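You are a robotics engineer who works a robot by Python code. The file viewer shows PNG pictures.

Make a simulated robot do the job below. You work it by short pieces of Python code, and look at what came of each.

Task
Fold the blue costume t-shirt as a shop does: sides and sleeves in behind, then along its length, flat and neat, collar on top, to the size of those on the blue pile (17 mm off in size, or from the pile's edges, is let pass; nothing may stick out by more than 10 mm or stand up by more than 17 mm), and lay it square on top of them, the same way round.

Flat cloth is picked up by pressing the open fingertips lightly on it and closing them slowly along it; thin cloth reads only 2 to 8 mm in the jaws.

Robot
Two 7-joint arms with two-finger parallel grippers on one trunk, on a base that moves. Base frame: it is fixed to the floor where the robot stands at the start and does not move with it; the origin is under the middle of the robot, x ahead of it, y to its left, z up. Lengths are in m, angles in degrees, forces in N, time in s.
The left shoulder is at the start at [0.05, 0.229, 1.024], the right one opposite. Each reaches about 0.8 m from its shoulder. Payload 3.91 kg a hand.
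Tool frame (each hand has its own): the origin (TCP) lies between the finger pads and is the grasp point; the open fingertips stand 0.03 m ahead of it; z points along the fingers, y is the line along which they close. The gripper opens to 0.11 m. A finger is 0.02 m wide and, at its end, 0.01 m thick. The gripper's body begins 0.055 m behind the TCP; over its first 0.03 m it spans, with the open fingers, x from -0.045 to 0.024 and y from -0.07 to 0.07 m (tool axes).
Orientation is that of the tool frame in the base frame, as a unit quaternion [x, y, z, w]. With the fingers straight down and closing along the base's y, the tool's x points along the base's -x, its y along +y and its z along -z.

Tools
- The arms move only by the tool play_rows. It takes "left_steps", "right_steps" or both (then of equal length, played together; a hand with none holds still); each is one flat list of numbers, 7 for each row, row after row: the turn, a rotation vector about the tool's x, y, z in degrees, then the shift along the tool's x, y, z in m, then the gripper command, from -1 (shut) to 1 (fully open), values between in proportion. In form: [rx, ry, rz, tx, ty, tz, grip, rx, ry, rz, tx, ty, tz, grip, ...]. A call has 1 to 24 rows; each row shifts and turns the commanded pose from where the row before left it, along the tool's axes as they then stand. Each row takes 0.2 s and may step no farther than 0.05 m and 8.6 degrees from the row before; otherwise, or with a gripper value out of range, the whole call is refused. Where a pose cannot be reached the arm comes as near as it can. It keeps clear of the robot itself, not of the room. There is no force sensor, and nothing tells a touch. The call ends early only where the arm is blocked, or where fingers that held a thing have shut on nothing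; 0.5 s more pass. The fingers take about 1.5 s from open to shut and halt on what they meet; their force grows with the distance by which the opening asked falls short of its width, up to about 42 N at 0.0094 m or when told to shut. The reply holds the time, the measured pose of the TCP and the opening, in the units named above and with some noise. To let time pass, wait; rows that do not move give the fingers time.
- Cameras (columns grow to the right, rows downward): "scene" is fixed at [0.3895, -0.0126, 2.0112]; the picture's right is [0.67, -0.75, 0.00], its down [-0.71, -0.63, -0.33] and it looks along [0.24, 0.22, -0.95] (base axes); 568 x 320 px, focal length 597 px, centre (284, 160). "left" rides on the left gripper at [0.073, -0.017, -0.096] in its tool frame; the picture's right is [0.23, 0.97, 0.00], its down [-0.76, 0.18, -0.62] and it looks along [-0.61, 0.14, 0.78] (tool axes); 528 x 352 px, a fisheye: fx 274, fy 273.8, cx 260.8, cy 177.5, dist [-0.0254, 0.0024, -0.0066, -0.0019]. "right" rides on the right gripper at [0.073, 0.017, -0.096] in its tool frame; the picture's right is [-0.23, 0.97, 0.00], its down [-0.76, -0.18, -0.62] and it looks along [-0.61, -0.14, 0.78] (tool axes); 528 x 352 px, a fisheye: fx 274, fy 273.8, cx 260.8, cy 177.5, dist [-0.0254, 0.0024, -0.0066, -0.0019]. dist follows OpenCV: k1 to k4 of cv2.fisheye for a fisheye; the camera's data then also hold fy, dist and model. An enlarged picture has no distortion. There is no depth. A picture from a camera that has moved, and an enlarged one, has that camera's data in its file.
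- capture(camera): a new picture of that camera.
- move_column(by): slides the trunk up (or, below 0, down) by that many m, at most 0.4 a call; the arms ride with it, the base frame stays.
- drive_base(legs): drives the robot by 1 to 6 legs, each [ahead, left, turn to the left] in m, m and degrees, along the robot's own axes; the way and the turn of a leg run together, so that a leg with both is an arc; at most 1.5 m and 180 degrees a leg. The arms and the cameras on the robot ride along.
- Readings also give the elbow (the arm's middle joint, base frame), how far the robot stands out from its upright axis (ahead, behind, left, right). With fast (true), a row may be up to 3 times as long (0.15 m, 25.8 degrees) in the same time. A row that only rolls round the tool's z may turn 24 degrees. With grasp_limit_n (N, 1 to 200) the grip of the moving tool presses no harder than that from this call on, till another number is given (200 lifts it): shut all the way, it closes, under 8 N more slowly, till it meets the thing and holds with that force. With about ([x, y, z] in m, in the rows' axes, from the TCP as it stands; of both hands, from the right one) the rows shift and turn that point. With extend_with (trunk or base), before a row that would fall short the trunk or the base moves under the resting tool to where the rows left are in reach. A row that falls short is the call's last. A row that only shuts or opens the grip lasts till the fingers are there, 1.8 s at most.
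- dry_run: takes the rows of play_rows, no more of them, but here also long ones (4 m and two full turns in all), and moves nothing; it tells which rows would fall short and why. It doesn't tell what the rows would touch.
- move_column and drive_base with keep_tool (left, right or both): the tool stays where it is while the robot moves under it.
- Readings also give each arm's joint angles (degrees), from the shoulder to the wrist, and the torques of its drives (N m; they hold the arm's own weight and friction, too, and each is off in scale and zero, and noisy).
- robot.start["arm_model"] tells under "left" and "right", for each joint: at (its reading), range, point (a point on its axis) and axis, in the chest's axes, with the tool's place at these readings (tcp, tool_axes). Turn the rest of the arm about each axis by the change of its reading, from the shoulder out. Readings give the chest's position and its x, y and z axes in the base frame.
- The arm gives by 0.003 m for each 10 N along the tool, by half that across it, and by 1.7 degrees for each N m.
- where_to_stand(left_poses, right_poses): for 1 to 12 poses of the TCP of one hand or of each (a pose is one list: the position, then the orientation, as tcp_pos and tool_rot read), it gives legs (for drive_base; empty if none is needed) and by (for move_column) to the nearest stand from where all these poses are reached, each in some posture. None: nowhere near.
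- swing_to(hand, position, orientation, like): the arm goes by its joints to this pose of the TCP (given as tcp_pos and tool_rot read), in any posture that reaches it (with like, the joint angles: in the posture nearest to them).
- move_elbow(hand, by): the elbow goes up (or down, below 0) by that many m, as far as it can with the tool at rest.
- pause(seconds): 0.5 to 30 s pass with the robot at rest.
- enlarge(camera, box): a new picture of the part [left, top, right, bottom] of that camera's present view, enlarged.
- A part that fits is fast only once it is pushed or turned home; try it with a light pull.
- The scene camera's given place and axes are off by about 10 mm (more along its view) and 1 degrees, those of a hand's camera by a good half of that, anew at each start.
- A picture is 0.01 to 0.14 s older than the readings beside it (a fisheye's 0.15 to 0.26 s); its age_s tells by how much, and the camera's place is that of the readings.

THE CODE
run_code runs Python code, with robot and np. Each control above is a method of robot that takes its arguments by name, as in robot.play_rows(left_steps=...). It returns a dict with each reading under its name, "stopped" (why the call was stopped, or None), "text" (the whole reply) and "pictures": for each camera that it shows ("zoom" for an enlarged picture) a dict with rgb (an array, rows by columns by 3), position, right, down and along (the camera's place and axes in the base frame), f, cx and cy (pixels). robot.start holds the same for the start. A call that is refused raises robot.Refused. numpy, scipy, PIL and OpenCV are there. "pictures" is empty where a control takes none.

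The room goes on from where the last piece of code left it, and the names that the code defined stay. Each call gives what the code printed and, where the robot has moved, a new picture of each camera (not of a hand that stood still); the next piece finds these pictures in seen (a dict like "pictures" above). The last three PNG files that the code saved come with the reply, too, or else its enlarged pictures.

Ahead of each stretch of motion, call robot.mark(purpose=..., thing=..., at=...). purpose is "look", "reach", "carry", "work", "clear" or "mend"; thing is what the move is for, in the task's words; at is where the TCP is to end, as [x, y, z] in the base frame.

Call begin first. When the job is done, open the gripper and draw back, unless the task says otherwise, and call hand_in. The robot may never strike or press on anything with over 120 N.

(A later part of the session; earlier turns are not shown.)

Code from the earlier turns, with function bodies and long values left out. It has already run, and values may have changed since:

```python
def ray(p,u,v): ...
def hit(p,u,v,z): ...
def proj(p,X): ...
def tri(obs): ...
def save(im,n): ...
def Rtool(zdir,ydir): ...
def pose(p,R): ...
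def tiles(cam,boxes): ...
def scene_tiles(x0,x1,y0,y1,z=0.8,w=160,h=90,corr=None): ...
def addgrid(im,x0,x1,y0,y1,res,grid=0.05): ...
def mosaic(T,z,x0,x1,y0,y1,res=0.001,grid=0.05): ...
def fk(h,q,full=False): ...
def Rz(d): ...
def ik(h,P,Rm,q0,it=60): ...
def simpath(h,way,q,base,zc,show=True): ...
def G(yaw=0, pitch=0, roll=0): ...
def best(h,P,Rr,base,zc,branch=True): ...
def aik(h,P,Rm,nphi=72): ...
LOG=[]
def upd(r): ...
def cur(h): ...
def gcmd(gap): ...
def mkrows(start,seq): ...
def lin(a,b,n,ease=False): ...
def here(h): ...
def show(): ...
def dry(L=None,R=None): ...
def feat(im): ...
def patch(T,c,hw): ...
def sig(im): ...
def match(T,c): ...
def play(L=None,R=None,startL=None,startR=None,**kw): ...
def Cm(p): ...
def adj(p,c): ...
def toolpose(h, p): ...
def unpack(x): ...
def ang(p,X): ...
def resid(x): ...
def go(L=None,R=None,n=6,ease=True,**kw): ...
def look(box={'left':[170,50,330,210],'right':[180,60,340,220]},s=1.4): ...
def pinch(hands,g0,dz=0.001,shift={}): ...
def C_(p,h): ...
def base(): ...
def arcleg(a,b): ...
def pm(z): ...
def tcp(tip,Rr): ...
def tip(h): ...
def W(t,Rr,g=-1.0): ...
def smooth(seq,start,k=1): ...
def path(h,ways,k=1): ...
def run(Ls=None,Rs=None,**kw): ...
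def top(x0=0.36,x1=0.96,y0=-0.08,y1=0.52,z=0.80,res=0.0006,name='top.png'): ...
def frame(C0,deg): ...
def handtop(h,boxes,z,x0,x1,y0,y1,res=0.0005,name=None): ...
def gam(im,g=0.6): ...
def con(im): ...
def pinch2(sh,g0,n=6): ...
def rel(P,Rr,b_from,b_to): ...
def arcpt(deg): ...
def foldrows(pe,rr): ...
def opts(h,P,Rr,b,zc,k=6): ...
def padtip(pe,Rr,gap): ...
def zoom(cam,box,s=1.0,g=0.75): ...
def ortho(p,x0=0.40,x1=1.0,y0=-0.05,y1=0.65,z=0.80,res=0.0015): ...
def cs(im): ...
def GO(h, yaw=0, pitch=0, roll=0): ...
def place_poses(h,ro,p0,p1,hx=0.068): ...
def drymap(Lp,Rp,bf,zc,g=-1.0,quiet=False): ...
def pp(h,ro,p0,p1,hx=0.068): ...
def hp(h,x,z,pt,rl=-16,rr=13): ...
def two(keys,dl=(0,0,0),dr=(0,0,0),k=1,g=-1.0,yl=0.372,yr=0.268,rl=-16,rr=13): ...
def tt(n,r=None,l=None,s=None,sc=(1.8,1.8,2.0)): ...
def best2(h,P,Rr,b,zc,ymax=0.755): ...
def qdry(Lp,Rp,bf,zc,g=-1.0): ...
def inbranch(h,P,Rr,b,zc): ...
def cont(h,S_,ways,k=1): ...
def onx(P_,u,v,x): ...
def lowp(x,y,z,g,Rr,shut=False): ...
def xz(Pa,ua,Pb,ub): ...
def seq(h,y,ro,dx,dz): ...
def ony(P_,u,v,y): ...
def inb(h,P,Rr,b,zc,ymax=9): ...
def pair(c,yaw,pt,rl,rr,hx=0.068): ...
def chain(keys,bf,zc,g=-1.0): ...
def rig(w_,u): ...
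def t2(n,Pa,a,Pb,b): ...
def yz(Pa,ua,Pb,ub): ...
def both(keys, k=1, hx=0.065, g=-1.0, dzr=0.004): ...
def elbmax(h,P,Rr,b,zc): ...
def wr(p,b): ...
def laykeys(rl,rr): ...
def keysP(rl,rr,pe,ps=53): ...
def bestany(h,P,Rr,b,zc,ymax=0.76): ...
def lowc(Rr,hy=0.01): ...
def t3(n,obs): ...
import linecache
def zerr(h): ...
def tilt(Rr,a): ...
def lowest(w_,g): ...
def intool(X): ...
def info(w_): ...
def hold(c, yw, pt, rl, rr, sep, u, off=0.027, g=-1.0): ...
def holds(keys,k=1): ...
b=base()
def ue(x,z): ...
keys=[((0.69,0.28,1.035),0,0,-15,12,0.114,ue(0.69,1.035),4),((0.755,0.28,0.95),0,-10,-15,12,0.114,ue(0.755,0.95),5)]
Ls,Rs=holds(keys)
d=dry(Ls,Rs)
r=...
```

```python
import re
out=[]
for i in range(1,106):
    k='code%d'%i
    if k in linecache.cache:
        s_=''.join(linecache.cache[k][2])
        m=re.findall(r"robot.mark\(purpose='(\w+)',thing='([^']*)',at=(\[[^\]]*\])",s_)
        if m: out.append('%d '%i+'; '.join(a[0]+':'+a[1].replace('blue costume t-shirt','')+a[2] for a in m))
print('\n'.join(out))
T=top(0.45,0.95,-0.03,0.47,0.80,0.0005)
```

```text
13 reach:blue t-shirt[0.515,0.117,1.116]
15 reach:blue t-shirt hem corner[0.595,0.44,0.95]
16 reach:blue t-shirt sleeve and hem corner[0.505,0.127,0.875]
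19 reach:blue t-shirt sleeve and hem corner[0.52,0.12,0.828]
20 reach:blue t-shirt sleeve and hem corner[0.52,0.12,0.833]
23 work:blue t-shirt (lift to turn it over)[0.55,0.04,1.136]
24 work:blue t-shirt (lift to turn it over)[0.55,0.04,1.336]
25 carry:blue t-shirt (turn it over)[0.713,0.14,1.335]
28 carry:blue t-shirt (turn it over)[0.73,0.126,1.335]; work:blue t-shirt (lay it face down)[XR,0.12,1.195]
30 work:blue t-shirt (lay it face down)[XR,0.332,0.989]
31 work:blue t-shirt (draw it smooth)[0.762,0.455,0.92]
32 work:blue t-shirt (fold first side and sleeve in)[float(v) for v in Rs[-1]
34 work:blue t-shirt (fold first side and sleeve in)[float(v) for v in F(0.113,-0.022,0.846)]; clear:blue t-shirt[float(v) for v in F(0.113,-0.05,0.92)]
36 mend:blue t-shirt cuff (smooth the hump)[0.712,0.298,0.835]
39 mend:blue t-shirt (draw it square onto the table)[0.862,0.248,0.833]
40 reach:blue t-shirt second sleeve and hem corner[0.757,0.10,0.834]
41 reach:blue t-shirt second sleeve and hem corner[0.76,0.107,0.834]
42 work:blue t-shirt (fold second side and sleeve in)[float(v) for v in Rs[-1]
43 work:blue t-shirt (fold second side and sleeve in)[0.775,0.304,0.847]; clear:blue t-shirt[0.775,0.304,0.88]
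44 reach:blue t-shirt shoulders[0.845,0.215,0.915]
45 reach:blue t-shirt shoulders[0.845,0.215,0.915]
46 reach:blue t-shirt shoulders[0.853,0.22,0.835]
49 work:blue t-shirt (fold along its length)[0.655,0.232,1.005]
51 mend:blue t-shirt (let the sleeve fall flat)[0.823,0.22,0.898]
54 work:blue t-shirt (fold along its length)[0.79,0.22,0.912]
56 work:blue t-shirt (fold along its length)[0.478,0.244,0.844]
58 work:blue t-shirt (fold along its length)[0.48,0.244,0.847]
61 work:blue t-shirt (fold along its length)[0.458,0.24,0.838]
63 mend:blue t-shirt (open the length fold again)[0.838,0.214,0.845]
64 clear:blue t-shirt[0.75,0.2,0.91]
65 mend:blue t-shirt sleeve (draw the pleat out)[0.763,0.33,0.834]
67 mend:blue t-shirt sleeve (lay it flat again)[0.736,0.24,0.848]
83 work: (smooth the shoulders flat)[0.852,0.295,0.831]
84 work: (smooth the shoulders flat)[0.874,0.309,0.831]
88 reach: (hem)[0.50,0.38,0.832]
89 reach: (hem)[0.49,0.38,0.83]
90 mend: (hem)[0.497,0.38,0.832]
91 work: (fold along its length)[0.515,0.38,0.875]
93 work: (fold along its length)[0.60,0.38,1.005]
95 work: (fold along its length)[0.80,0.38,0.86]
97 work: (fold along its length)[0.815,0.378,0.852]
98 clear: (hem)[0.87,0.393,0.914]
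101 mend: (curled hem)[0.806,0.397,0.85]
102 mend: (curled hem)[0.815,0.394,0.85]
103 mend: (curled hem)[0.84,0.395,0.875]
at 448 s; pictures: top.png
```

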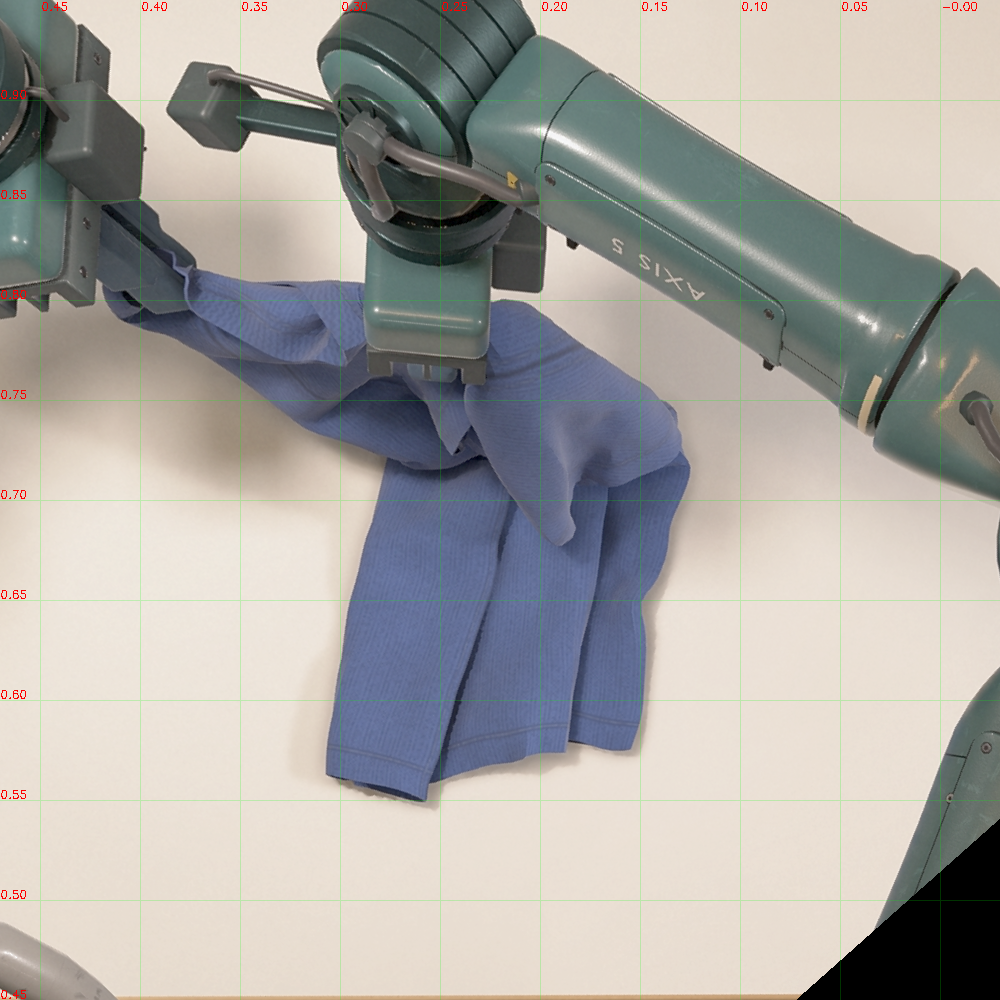

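```python
keys=[((0.815,0.258,0.90),-3,-3,-15,12,0.114,(-0.5,0,-0.8),4),((0.875,0.24,0.85),-5,3,-15,12,0.114,(-0.9,0,-0.4),4),((0.905,0.232,0.822),-6,6,-15,12,0.114,(-1,0,0),3)]
Ls,Rs=holds(keys)
d=dry(Ls,Rs)
if 'every row' in d['text']:
    robot.mark(purpose='mend',thing='blue costume t-shirt (lay it face down again)',at=[0.908,0.296,0.85])
    r=run(Ls,Rs);show()
    PR,imr=zoom('right',[0,0,300,250],1.8,0.6);PR=C_(PR,'right');save(imr,'r.png')
    PL,iml=zoom('left',[0,0,300,250],1.8,0.6); save(iml,'l.png');PL=C_(PL,'left')
    T=top(0.50,1.0,-0.05,0.45,0.80,0.0005)
```

```text
every row is in reach
left at [0.9068 0.2924 0.8528] err mm [-2.  -4.3  2. ] deg [-0.9  0.4 -0. ] gap 0.003 tq [19.93, 3.91, 0.47, -1.52, -1.01, 0.27, -0.01]
right at [0.8693 0.1715 0.855 ] err mm [ 1.   2.1 -0.2] deg [-0.1 -0.2  0. ] gap 0.0068 tq [11.68, 4.06, 2.75, -1.2, -0.46, 0.42, -0.13]
left [0.9068, 0.2924, 0.8528] [0.739, 0.657, -0.07, 0.129] gap 0.003 q [85.3, -6.3, -93.8, 20.0, 105.0, -74.0, -73.1] tq [19.93, 3.91, 0.47, -1.52, -1.01, 0.27, -0.01] elb [0.6168, 0.4599, 1.0631]
right [0.8693, 0.1715, 0.855] [0.734, 0.669, 0.113, -0.029] gap 0.0068 q [90.9, 22.2, -102.0, 63.4, -79.9, 67.2, -45.0] tq [11.68, 4.06, 2.75, -1.2, -0.46, 0.42, -0.13] elb [0.6081, -0.0431, 1.0901]
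base [0.2658, 0.2808, 0.1] chest [0.2631, 0.2835, 1.0896] out [0.7, 0.3, 0.3, 0.4] t 451.0
at 451 s; pictures: scene, right, left, r.png, l.png, top.png
```

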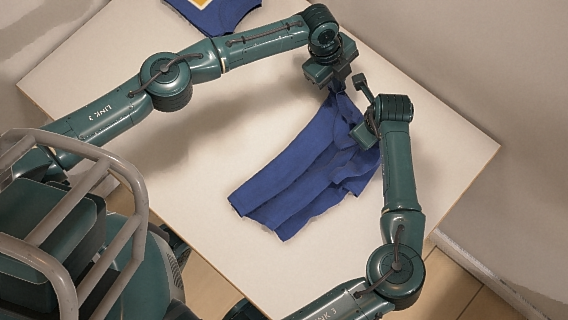

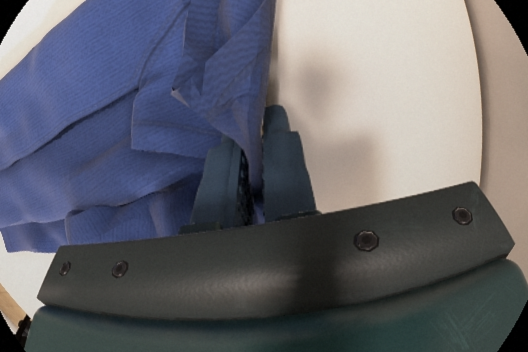

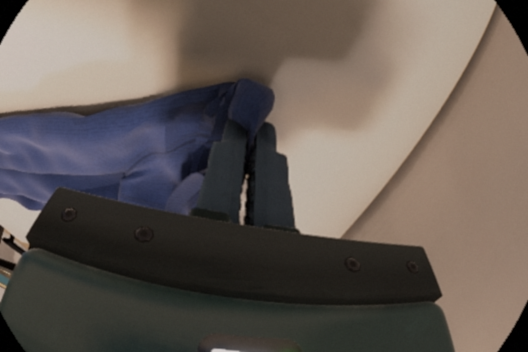

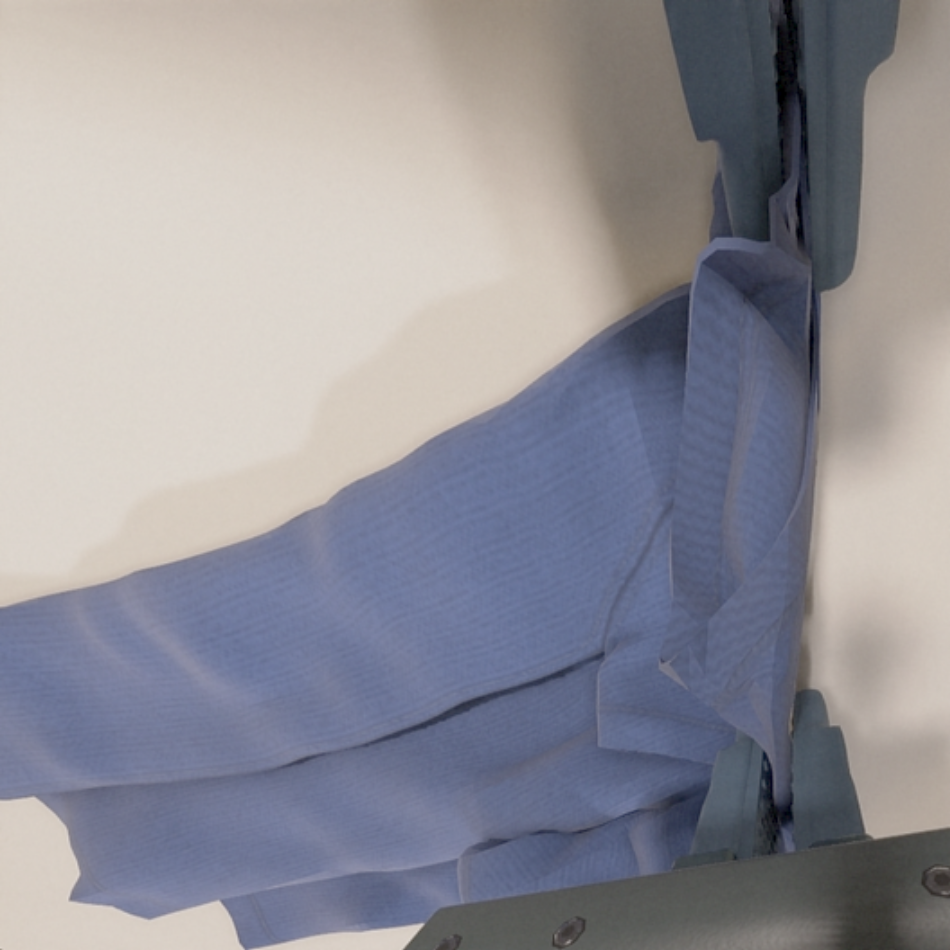

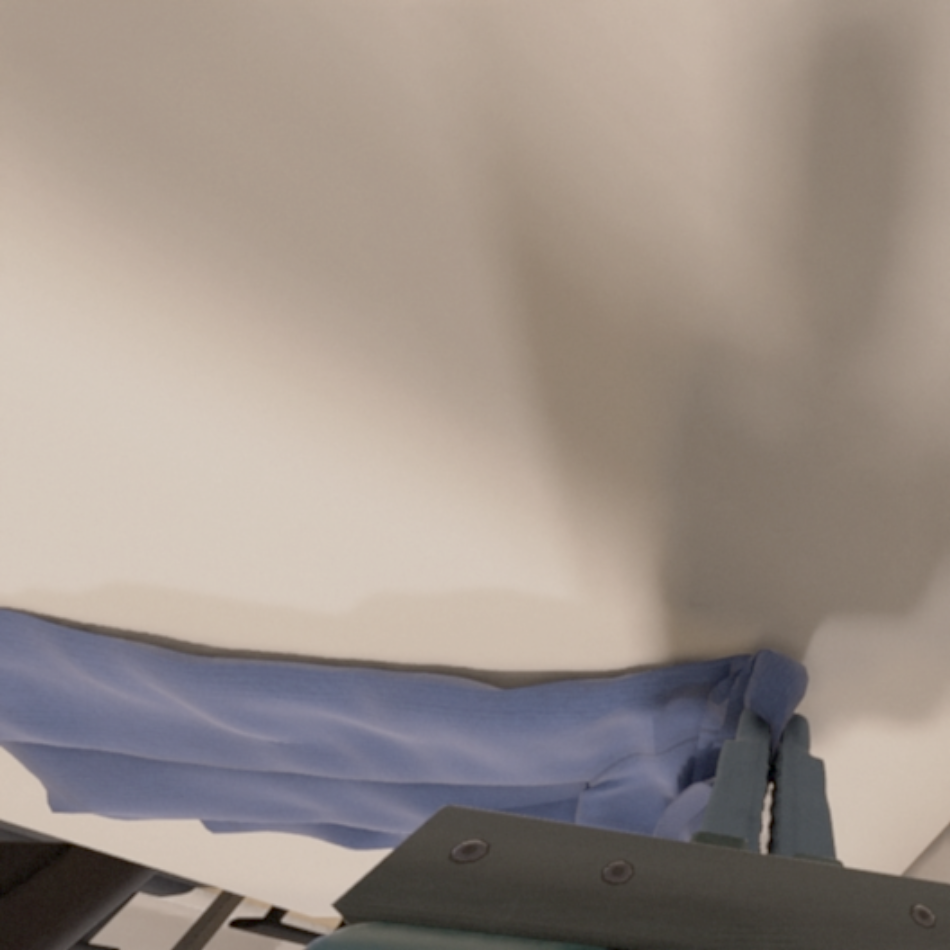

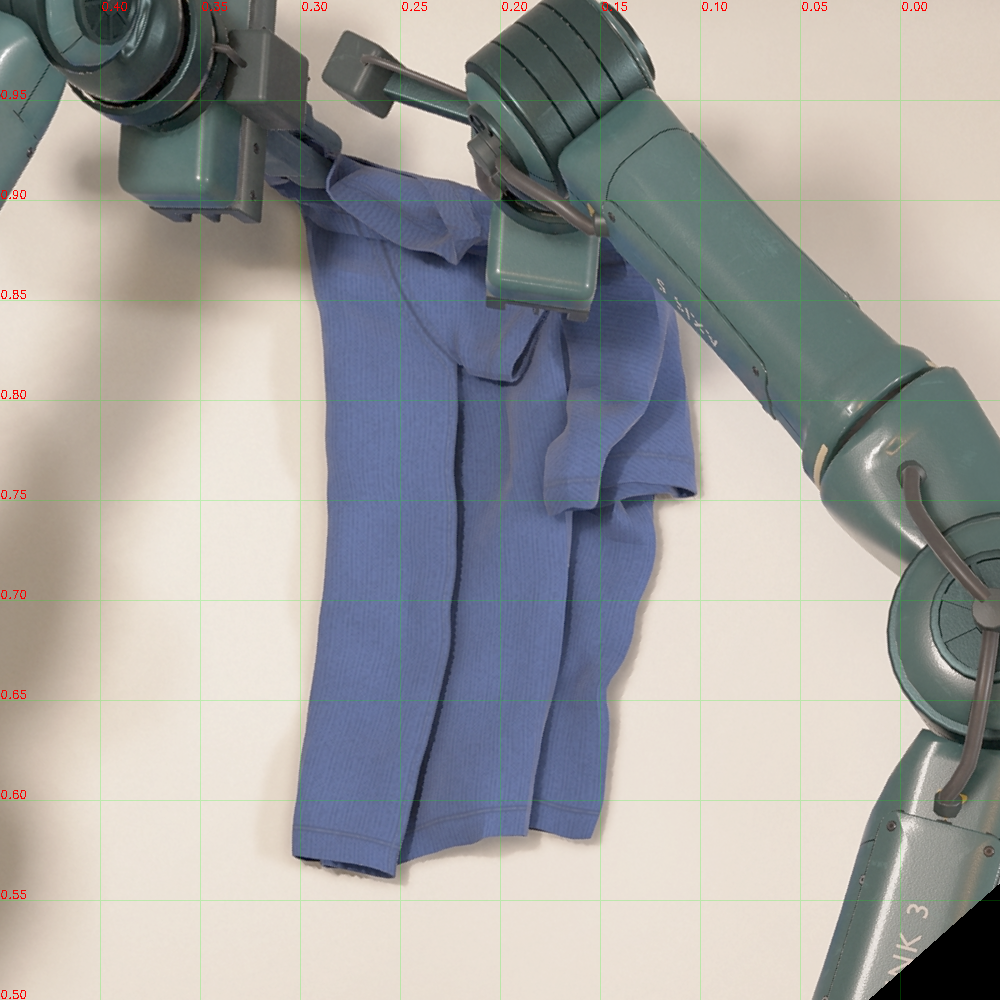

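```python
import os
print(os.getcwd(),sorted(os.listdir('.')))
print(len(LOG),[ (i,list(l.keys())) for i,l in enumerate(LOG[:40])])
```

```text
/workdir/runs/start0 ['.link', '.mark', '.new', '.shown', 'a.png', 'b.png', 'c.png', 'floor.png', 'hands.png', 'hist.png', 'l.png', 'l0.png', 'l2.png', 'left_big.png', 'legs.png', 'look.png', 'm0.png', 'm1.png', 'now.json', 'o_left.png', 'o_right.png', 'o_scene.png', 'p0.png', 'p1.png', 'pics', 'printed.txt', 'r.png', 'r0.png', 'right_big.png', 's.png', 'sc.png', 'scene_big.png', 't1.png', 'tl.png', 'top.png', 'tr.png', 'z1.png', 'z2.png', 'z3.png', 'zz.png']
0 []
at 451 s; pictures: none, as the robot has not moved
```

View /workdir/runs/start0/m0.png

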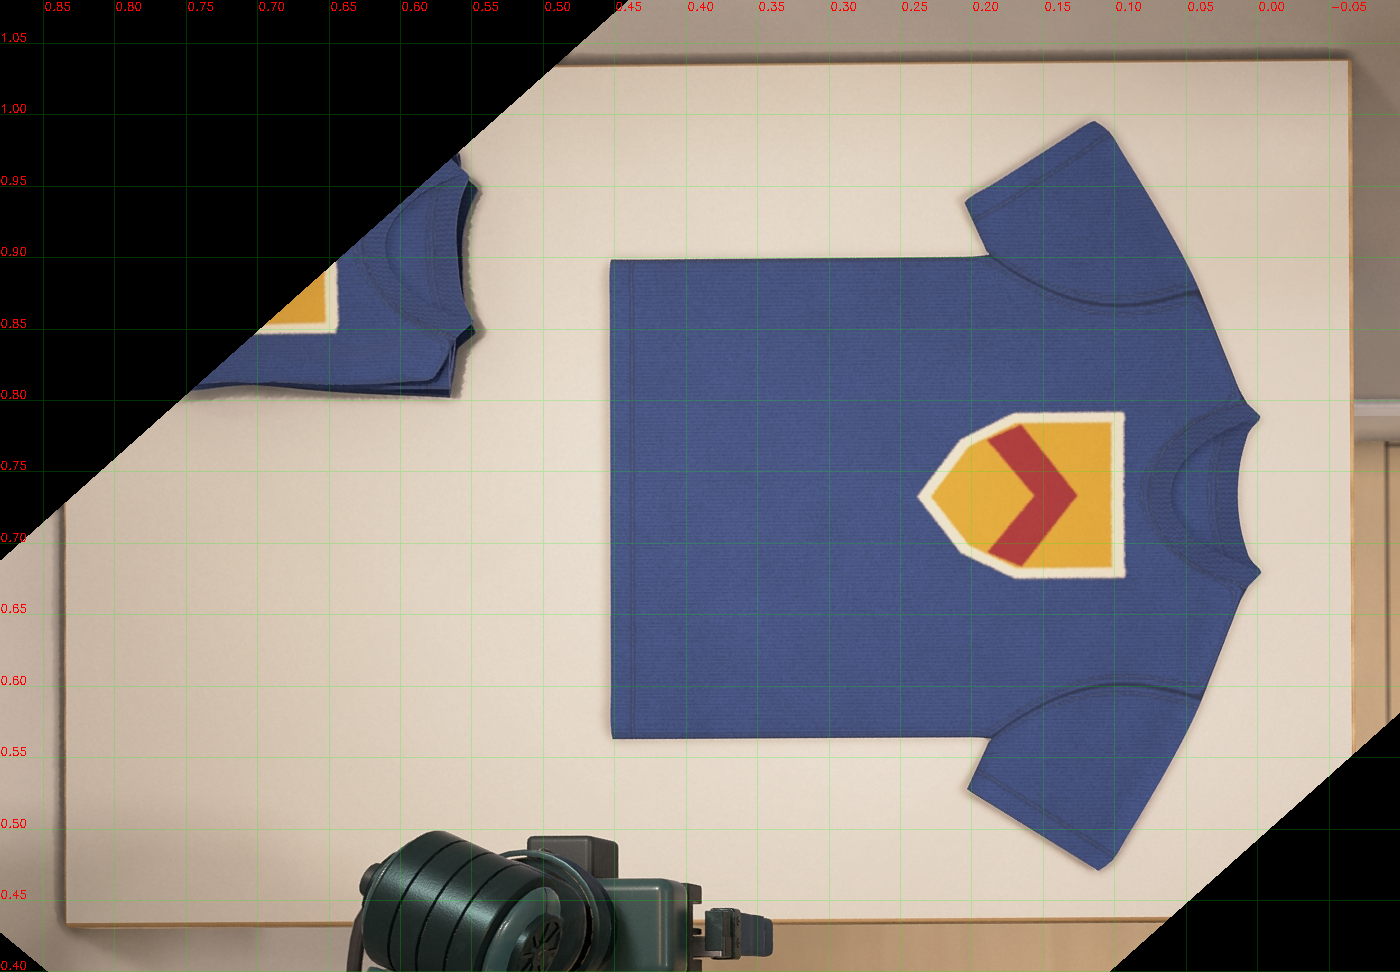

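View /workdir/runs/start0/hist.png

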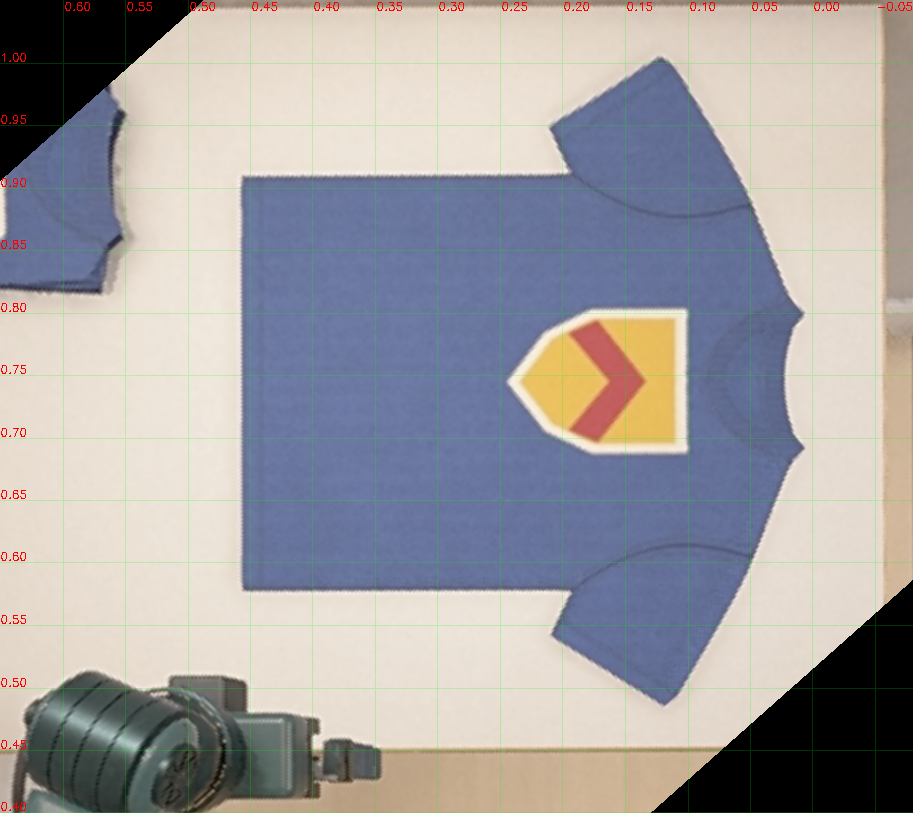

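```python
robot.mark(purpose='clear',thing='blue costume t-shirt',at=[0.83,0.06,0.95])
t0=tip('right');print(t0)
g25=gcmd(0.028)
Rs=path('right',[(W((0.882,0.176,0.826),G(-6,6,12),g25),3),(W((0.915,0.168,0.826),G(-6,12,12),g25),3),(W((0.93,0.16,0.85),G(-6,16,12),g25),2),(W((0.915,0.13,0.90),G(-3,18,12),gcmd(0.035)),2),(W((0.86,0.03,0.93),G(0,15,8),gcmd(0.035)),4)],0)
d=dry(None,Rs)
if 'every row' in d['text']:
    r=run(None,Rs);show()
    PR,imr=zoom('right',[100,0,420,200],1.8,0.6);PR=C_(PR,'right');save(imr,'r.png')
    T=top(0.52,1.02,-0.05,0.45,0.80,0.0005)
```

```text
[0.87311274 0.1773134  0.82581666]
every row is in reach
right at [0.852  0.0262 0.9586] err mm [-0.3  0.4 -0.1] deg [-0.2 -0.2 -0.2] gap 0.0353 tq [9.29, -0.52, 4.09, -0.8, -0.01, -0.3, -0.19]
left [0.9086, 0.2966, 0.8512] [0.739, 0.659, -0.061, 0.126] gap 0.003 q [85.3, -6.3, -94.3, 19.8, 104.4, -73.8, -73.0] tq [20.88, 0.18, 2.84, -0.2, 0.18, 0.23, -0.07] elb [0.6168, 0.4599, 1.0631]
right [0.852, 0.0262, 0.9586] [0.694, 0.705, 0.141, 0.046] gap 0.0353 q [103.7, 44.9, -102.3, 79.5, -81.9, 72.4, -56.9] tq [9.29, -0.52, 4.09, -0.8, -0.01, -0.3, -0.19] elb [0.5418, -0.1491, 1.1401]
base [0.2658, 0.2808, 0.1] chest [0.263, 0.2836, 1.0892] out [0.7, 0.3, 0.3, 0.5] t 455.1
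at 455 s; pictures: scene, right, left, r.png, top.png
```

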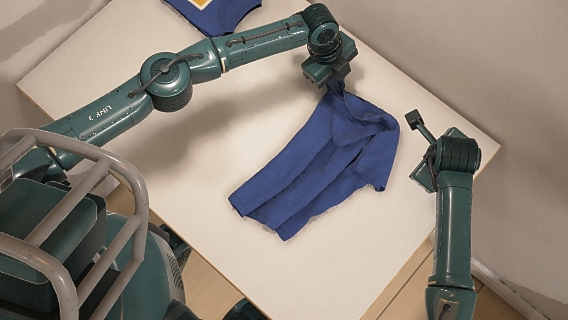

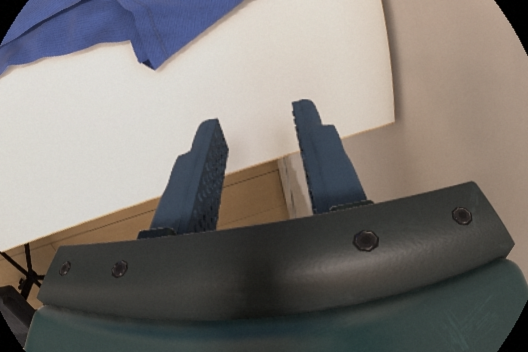

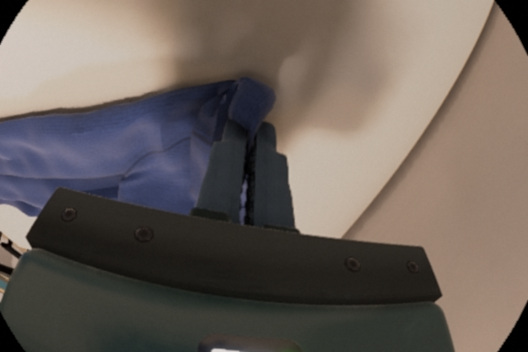

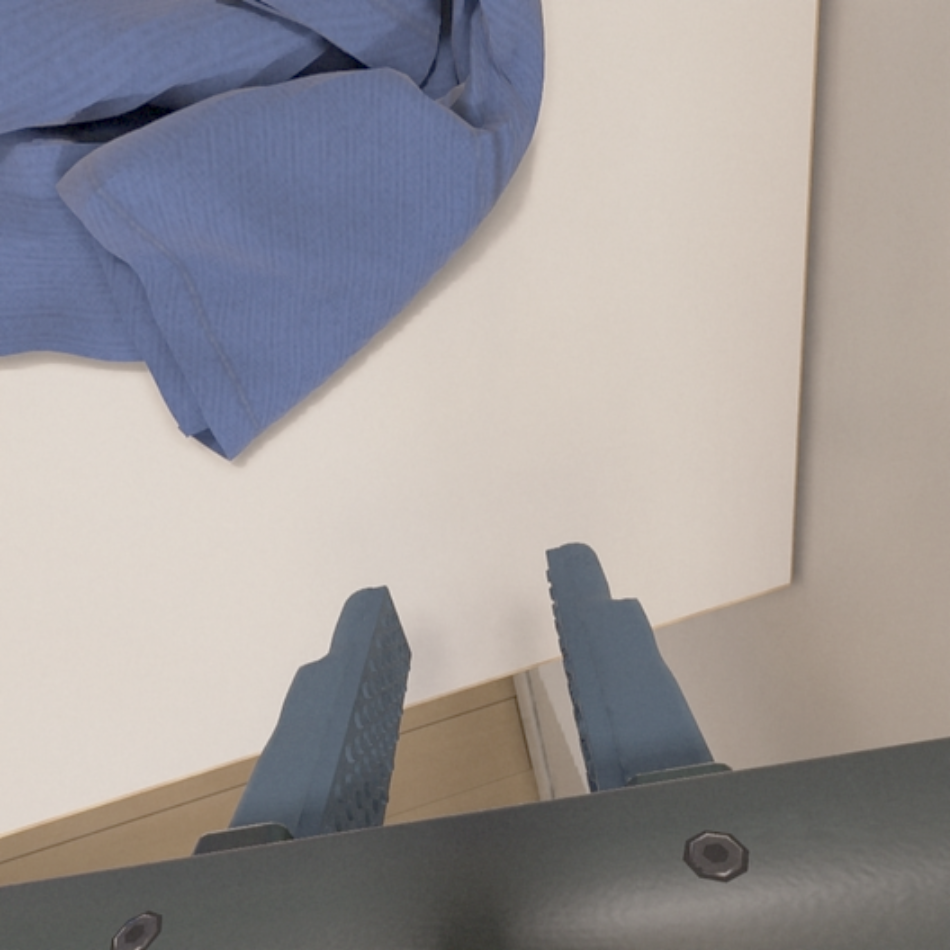

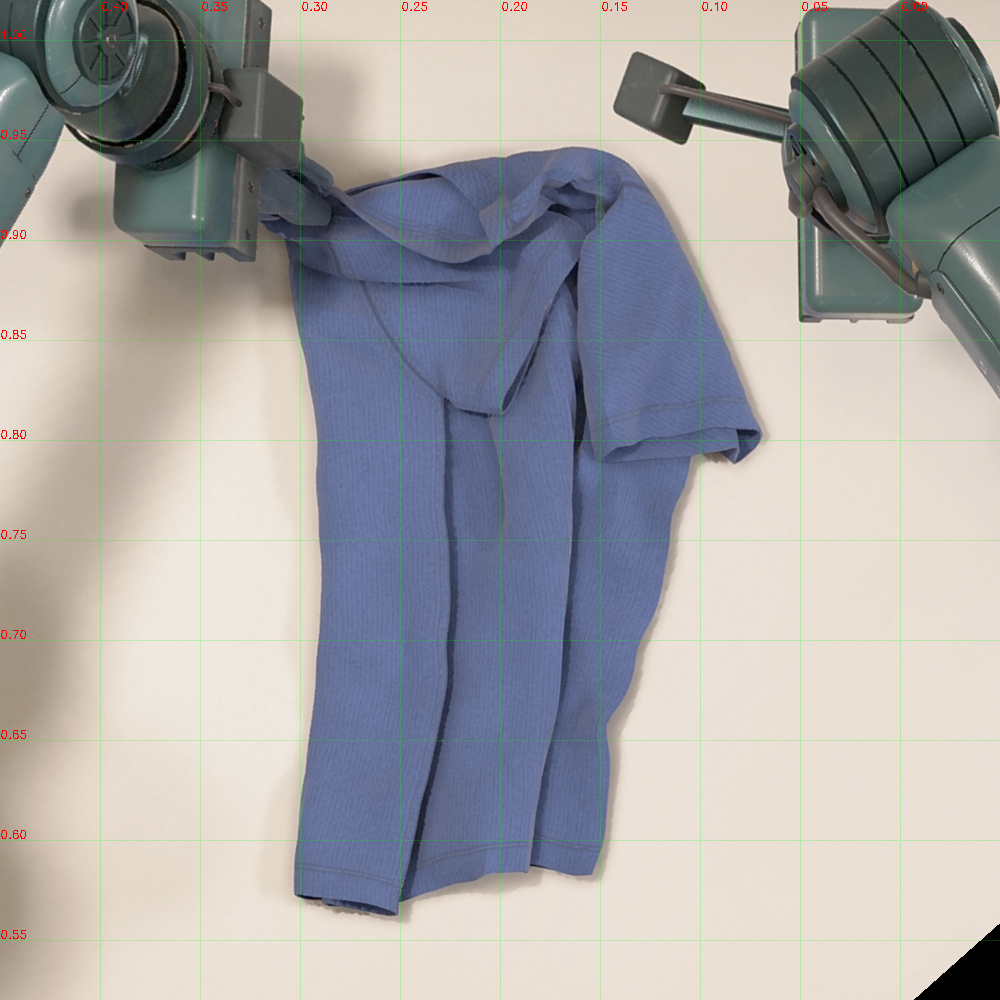

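```python
PS,ims=zoom('scene',[335,85,425,150],2.6,0.6);PS=C_(PS,'scene');save(ims,'s.png')
PR,imr=zoom('right',[130,0,330,30],1.8,0.6);PR=C_(PR,'right');save(imr,'r.png')
PR2,imr=zoom('right',[0,0,528,352],1.8,0.6);PR2=C_(PR2,'right');save(imr,'r0.png')
```

```text
at 455 s; pictures: s.png, r.png, r0.png
```

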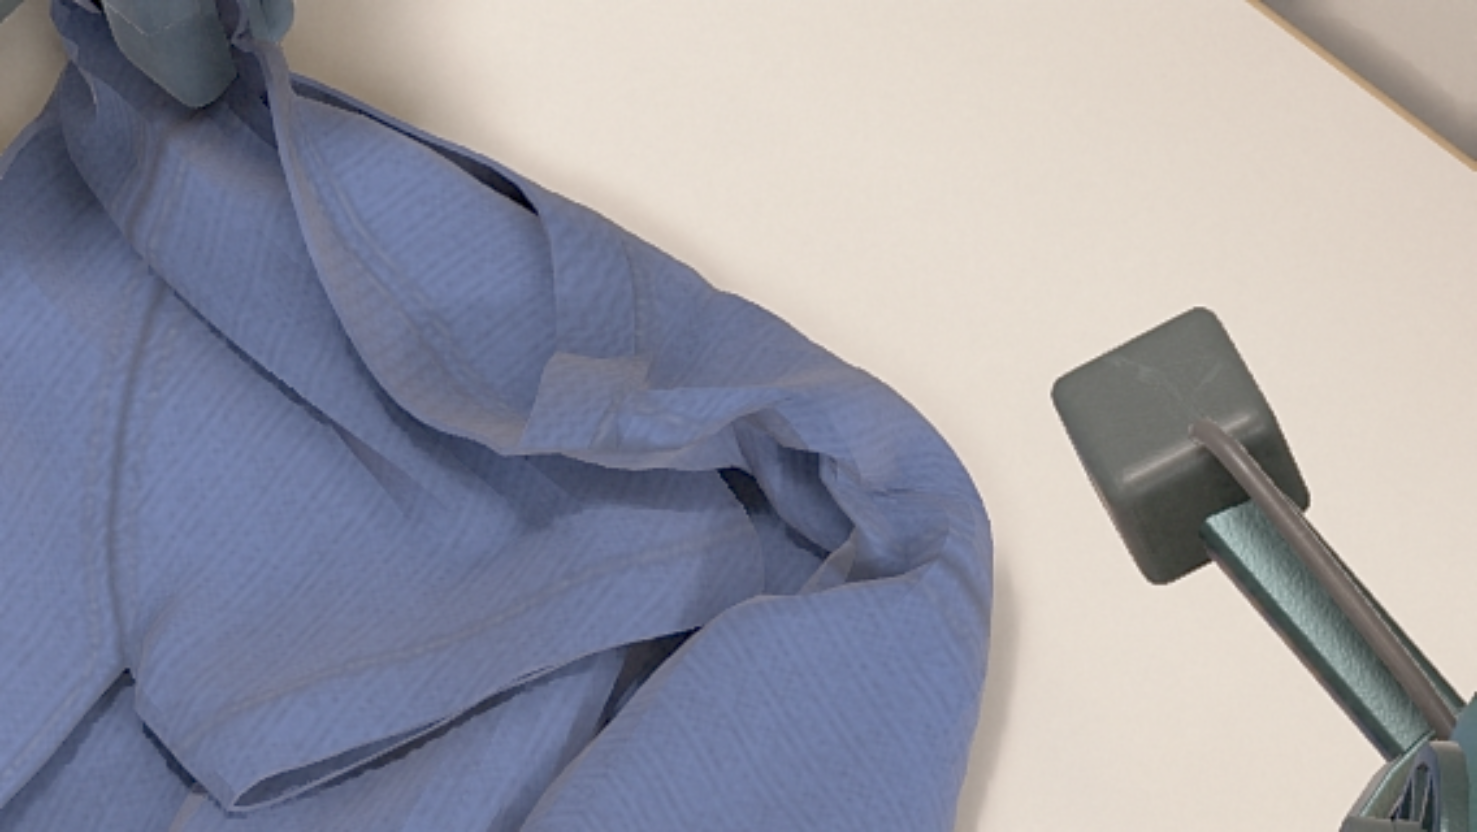

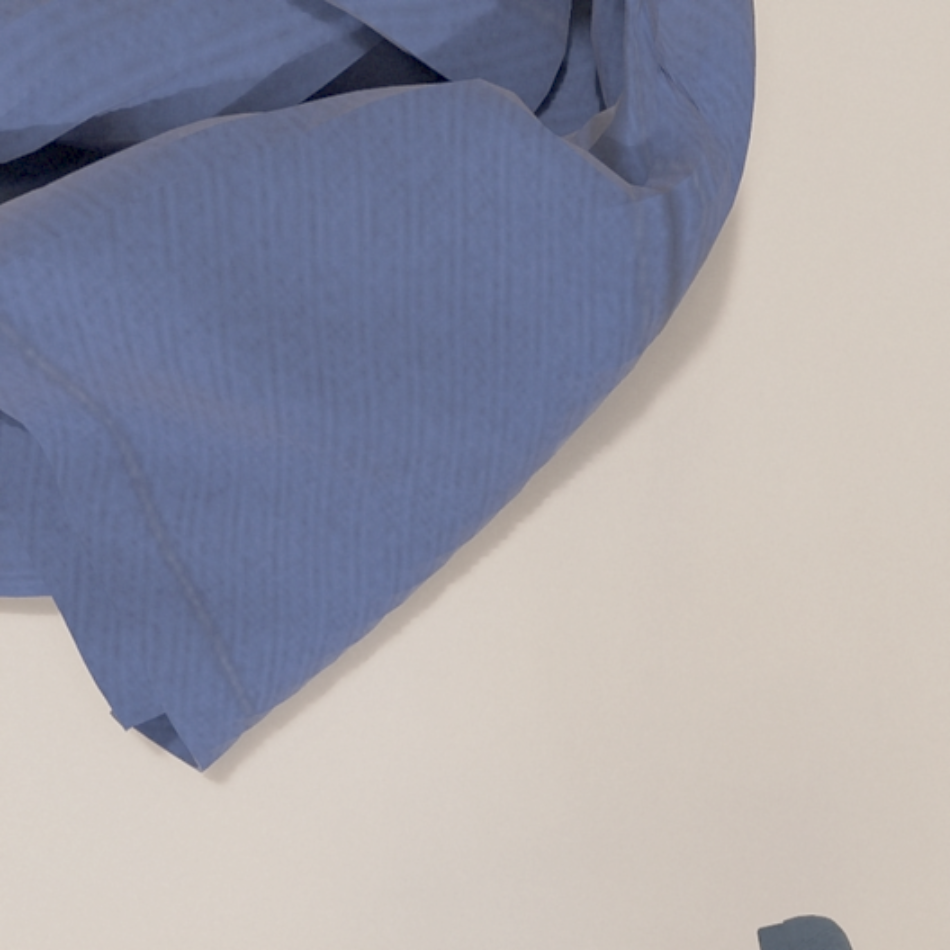

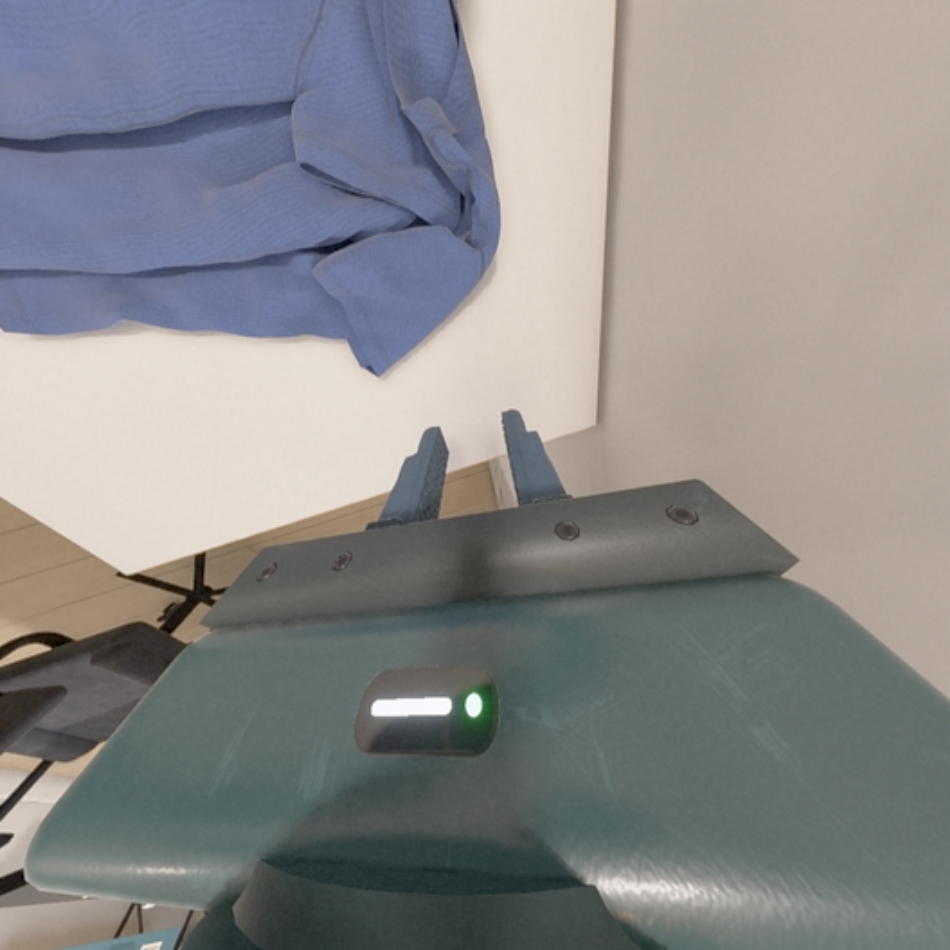

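```python
PR,imr=zoom('right',[90,0,250,40],1.8,0.6);PR=C_(PR,'right');save(imr,'r.png')
PS2,ims=zoom('scene',[335,120,415,195],2.6,0.6);PS2=C_(PS2,'scene');save(ims,'s.png')
t3('peak',[(PR2,(440,226),1.8),(PS,(765,596),2.6)])
t3('seam end',[(PR2,(468,243),1.8),(PS,(940,562),2.6)])
t3('left cuff low',[(PR2,(297,161),1.8),(PS,(232,808),2.6)])
t3('armpit',[(PR2,(292,100),1.8),(PS,(128,670),2.6)])
t3('collar tip',[(PR2,(404,110),1.8),(PS,(522,452),2.6)])
```

```text
peak [0.8846 0.1497 0.8411] [array([ 0.4, -1.2]), array([0.1, 2.7])]
seam end [0.8921 0.1277 0.8776] [array([ 0.7, -1.4]), array([-0. ,  3.1])]
left cuff low [0.8065 0.1957 0.8223] [array([0.1, 1.1]), array([-0.4, -1.8])]
armpit [0.8166 0.2252 0.8118] [array([ 0. , -0.6]), array([0. , 0.9])]
collar tip [0.8768 0.1953 0.8461] [array([ 0.1, -0.2]), array([-0.1,  0.4])]
at 455 s; pictures: r.png, s.png
```

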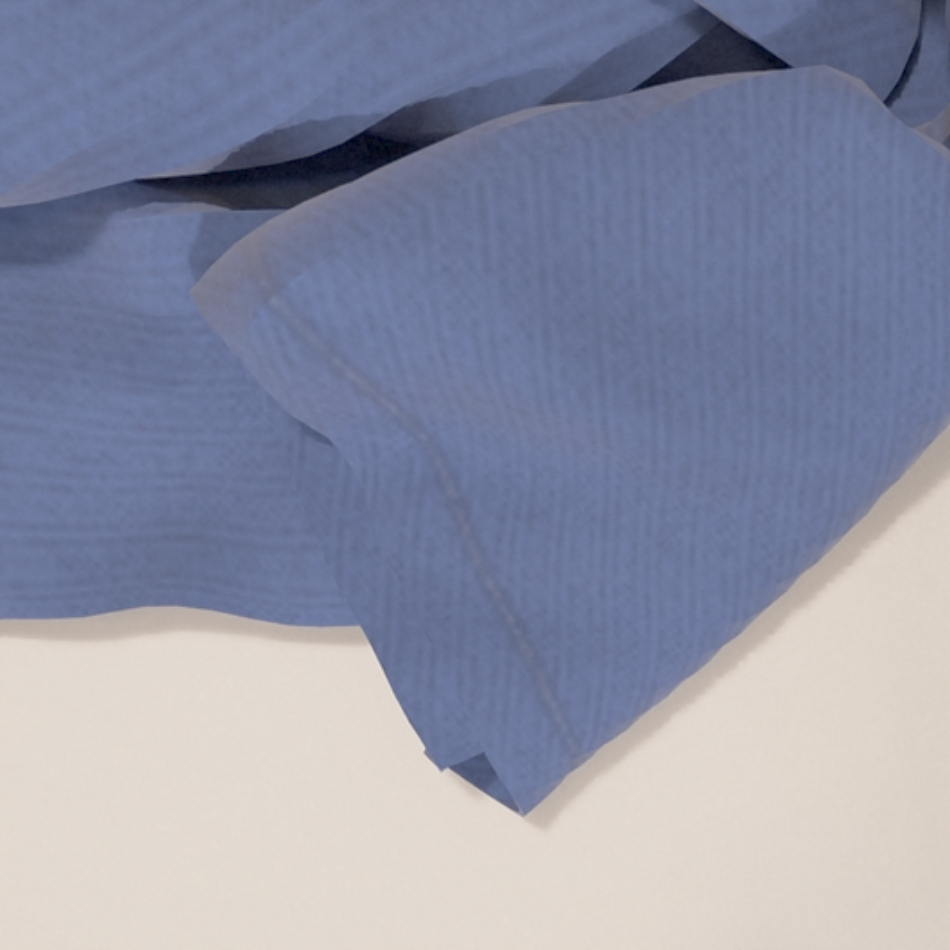

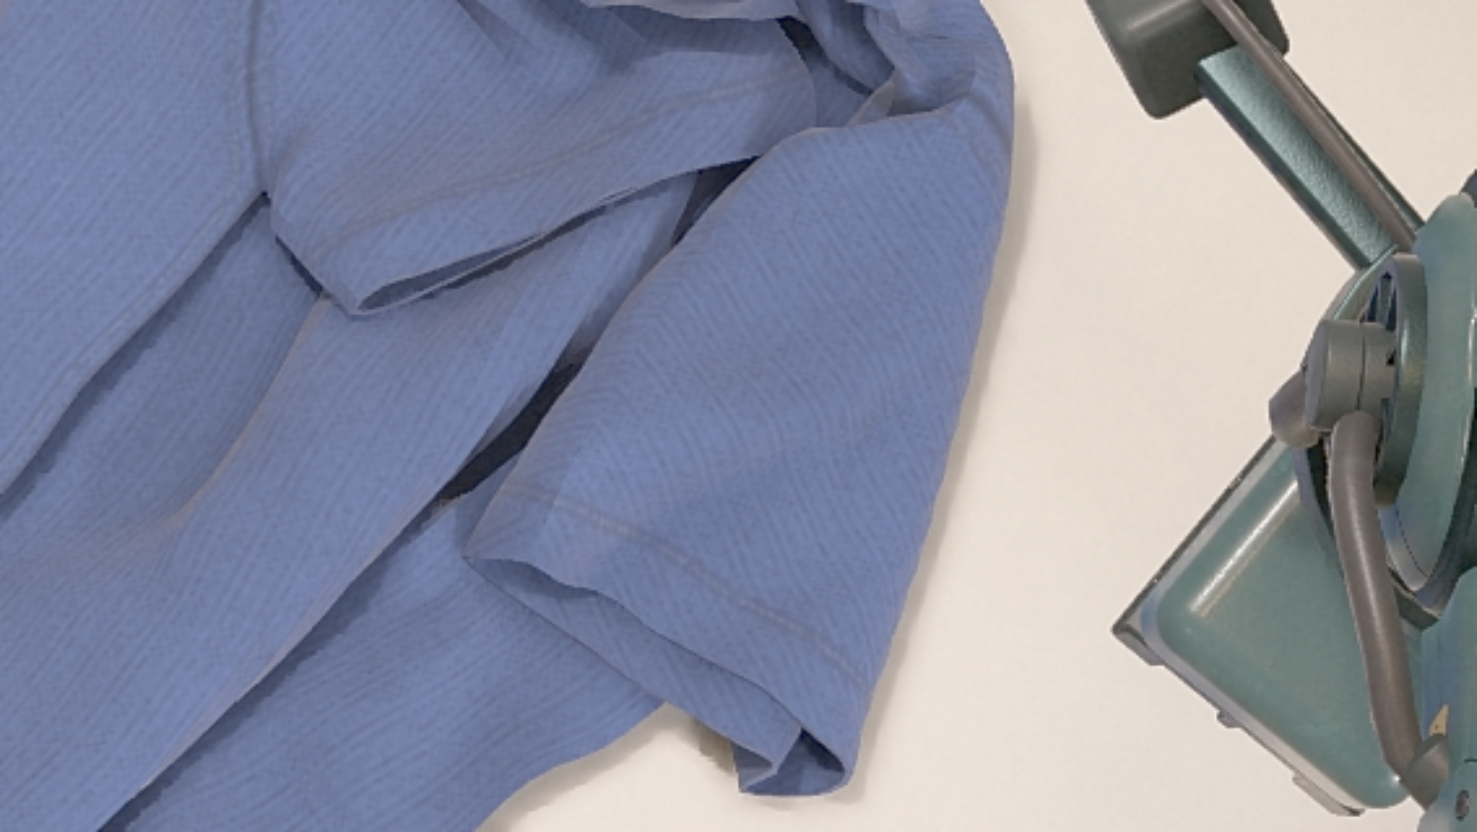

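```python
t3('cuff top',[(PR,(192,293),1.8),(PS2,(465,556),2.6)])
t3('cuff top stitch',[(PR,(255,235),1.8),(PS2,(502,485),2.6)])
t3('edge mid',[(PR,(540,110),1.8),(PS2,(632,293),2.6)])
t3('peak',[(PR,(822,66),1.8),(PS2,(808,129),2.6)])
t3('cuff low',[(PR,(524,815),1.8),(PS2,(848,790),2.6)])
t3('pleat ridge',[(PR,(140,181),1.8),(PS2,(437,502),2.6)])
t3('stitch mid',[(PR,(420,432),1.8),(PS2,(655,545),2.6)])
t3('left cuff edge',[(PR,(790,68),1.8),(PS2,(762,157),2.6)])
```

```text
cuff top [0.7849 0.1493 0.8141] [array([-0.4, -1.8]), array([0.4, 0.6])]
cuff top stitch [0.7983 0.1521 0.8202] [array([-0.4, -2.4]), array([0.4, 0.9])]
edge mid [0.8443 0.1583 0.8207] [array([ 0.1, -1.4]), array([0.1, 0.5])]
peak [0.8848 0.1514 0.8378] [array([ 2. , -5.4]), array([0.1, 2.2])]
cuff low [0.7998 0.0682 0.8055] [array([0.7, 1.1]), array([-0.8, -0.4])]
pleat ridge [0.7868 0.1589 0.8229] [array([-0.3, -1.6]), array([0.2, 0.5])]
stitch mid [0.8096 0.125  0.8175] [array([1.1, 4.8]), array([-1.4, -1.9])]
left cuff edge [0.8828 0.1575 0.8195] [array([ 0.3, -0.8]), array([0. , 0.3])]
at 455 s; pictures: none, as the robot has not moved
```

```python
KC=G(-8,42,4)
Rs=path('right',[(lowp(0.775,0.10,0.885,0.035,G(-5,32,5)),5),(lowp(0.762,0.130,0.835,0.04,KC),3),(lowp(0.770,0.131,0.817,0.04,KC),2)],1)
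d=dry(None,Rs)
if 'every row' in d['text']:
    robot.mark(purpose='reach',thing='blue costume t-shirt (right cuff)',at=[0.765,0.13,0.853])
    r=run(None,Rs);show()
    PR,imr=zoom('right',[160,40,340,200],1.8,0.6);PR=C_(PR,'right');save(imr,'r.png')
```

```text
every row is in reach
right at [0.7647 0.1289 0.8529] err mm [ 0.1 -0.7  0.3] deg [ 0.   0.  -0.2] gap 0.0399 tq [6.82, 0.38, 3.43, 0.52, -0.75, 0.04, -0.19]
left [0.9086, 0.2965, 0.8512] [0.739, 0.659, -0.061, 0.126] gap 0.003 q [85.2, -6.3, -94.3, 19.7, 104.3, -73.8, -73.0] tq [20.69, 0.34, 2.75, -0.26, 0.18, 0.24, -0.09] elb [0.6168, 0.4599, 1.0631]
right [0.7647, 0.1289, 0.8529] [0.697, 0.62, 0.259, 0.249] gap 0.0399 q [93.4, 41.8, -113.2, 118.4, -142.9, 68.9, 10.7] tq [6.82, 0.38, 3.43, 0.52, -0.75, 0.04, -0.19] elb [0.5581, -0.1369, 1.0969]
base [0.2657, 0.2808, 0.1] chest [0.263, 0.2836, 1.0898] out [0.7, 0.3, 0.3, 0.49] t 457.6
at 458 s; pictures: scene, right, r.png
```

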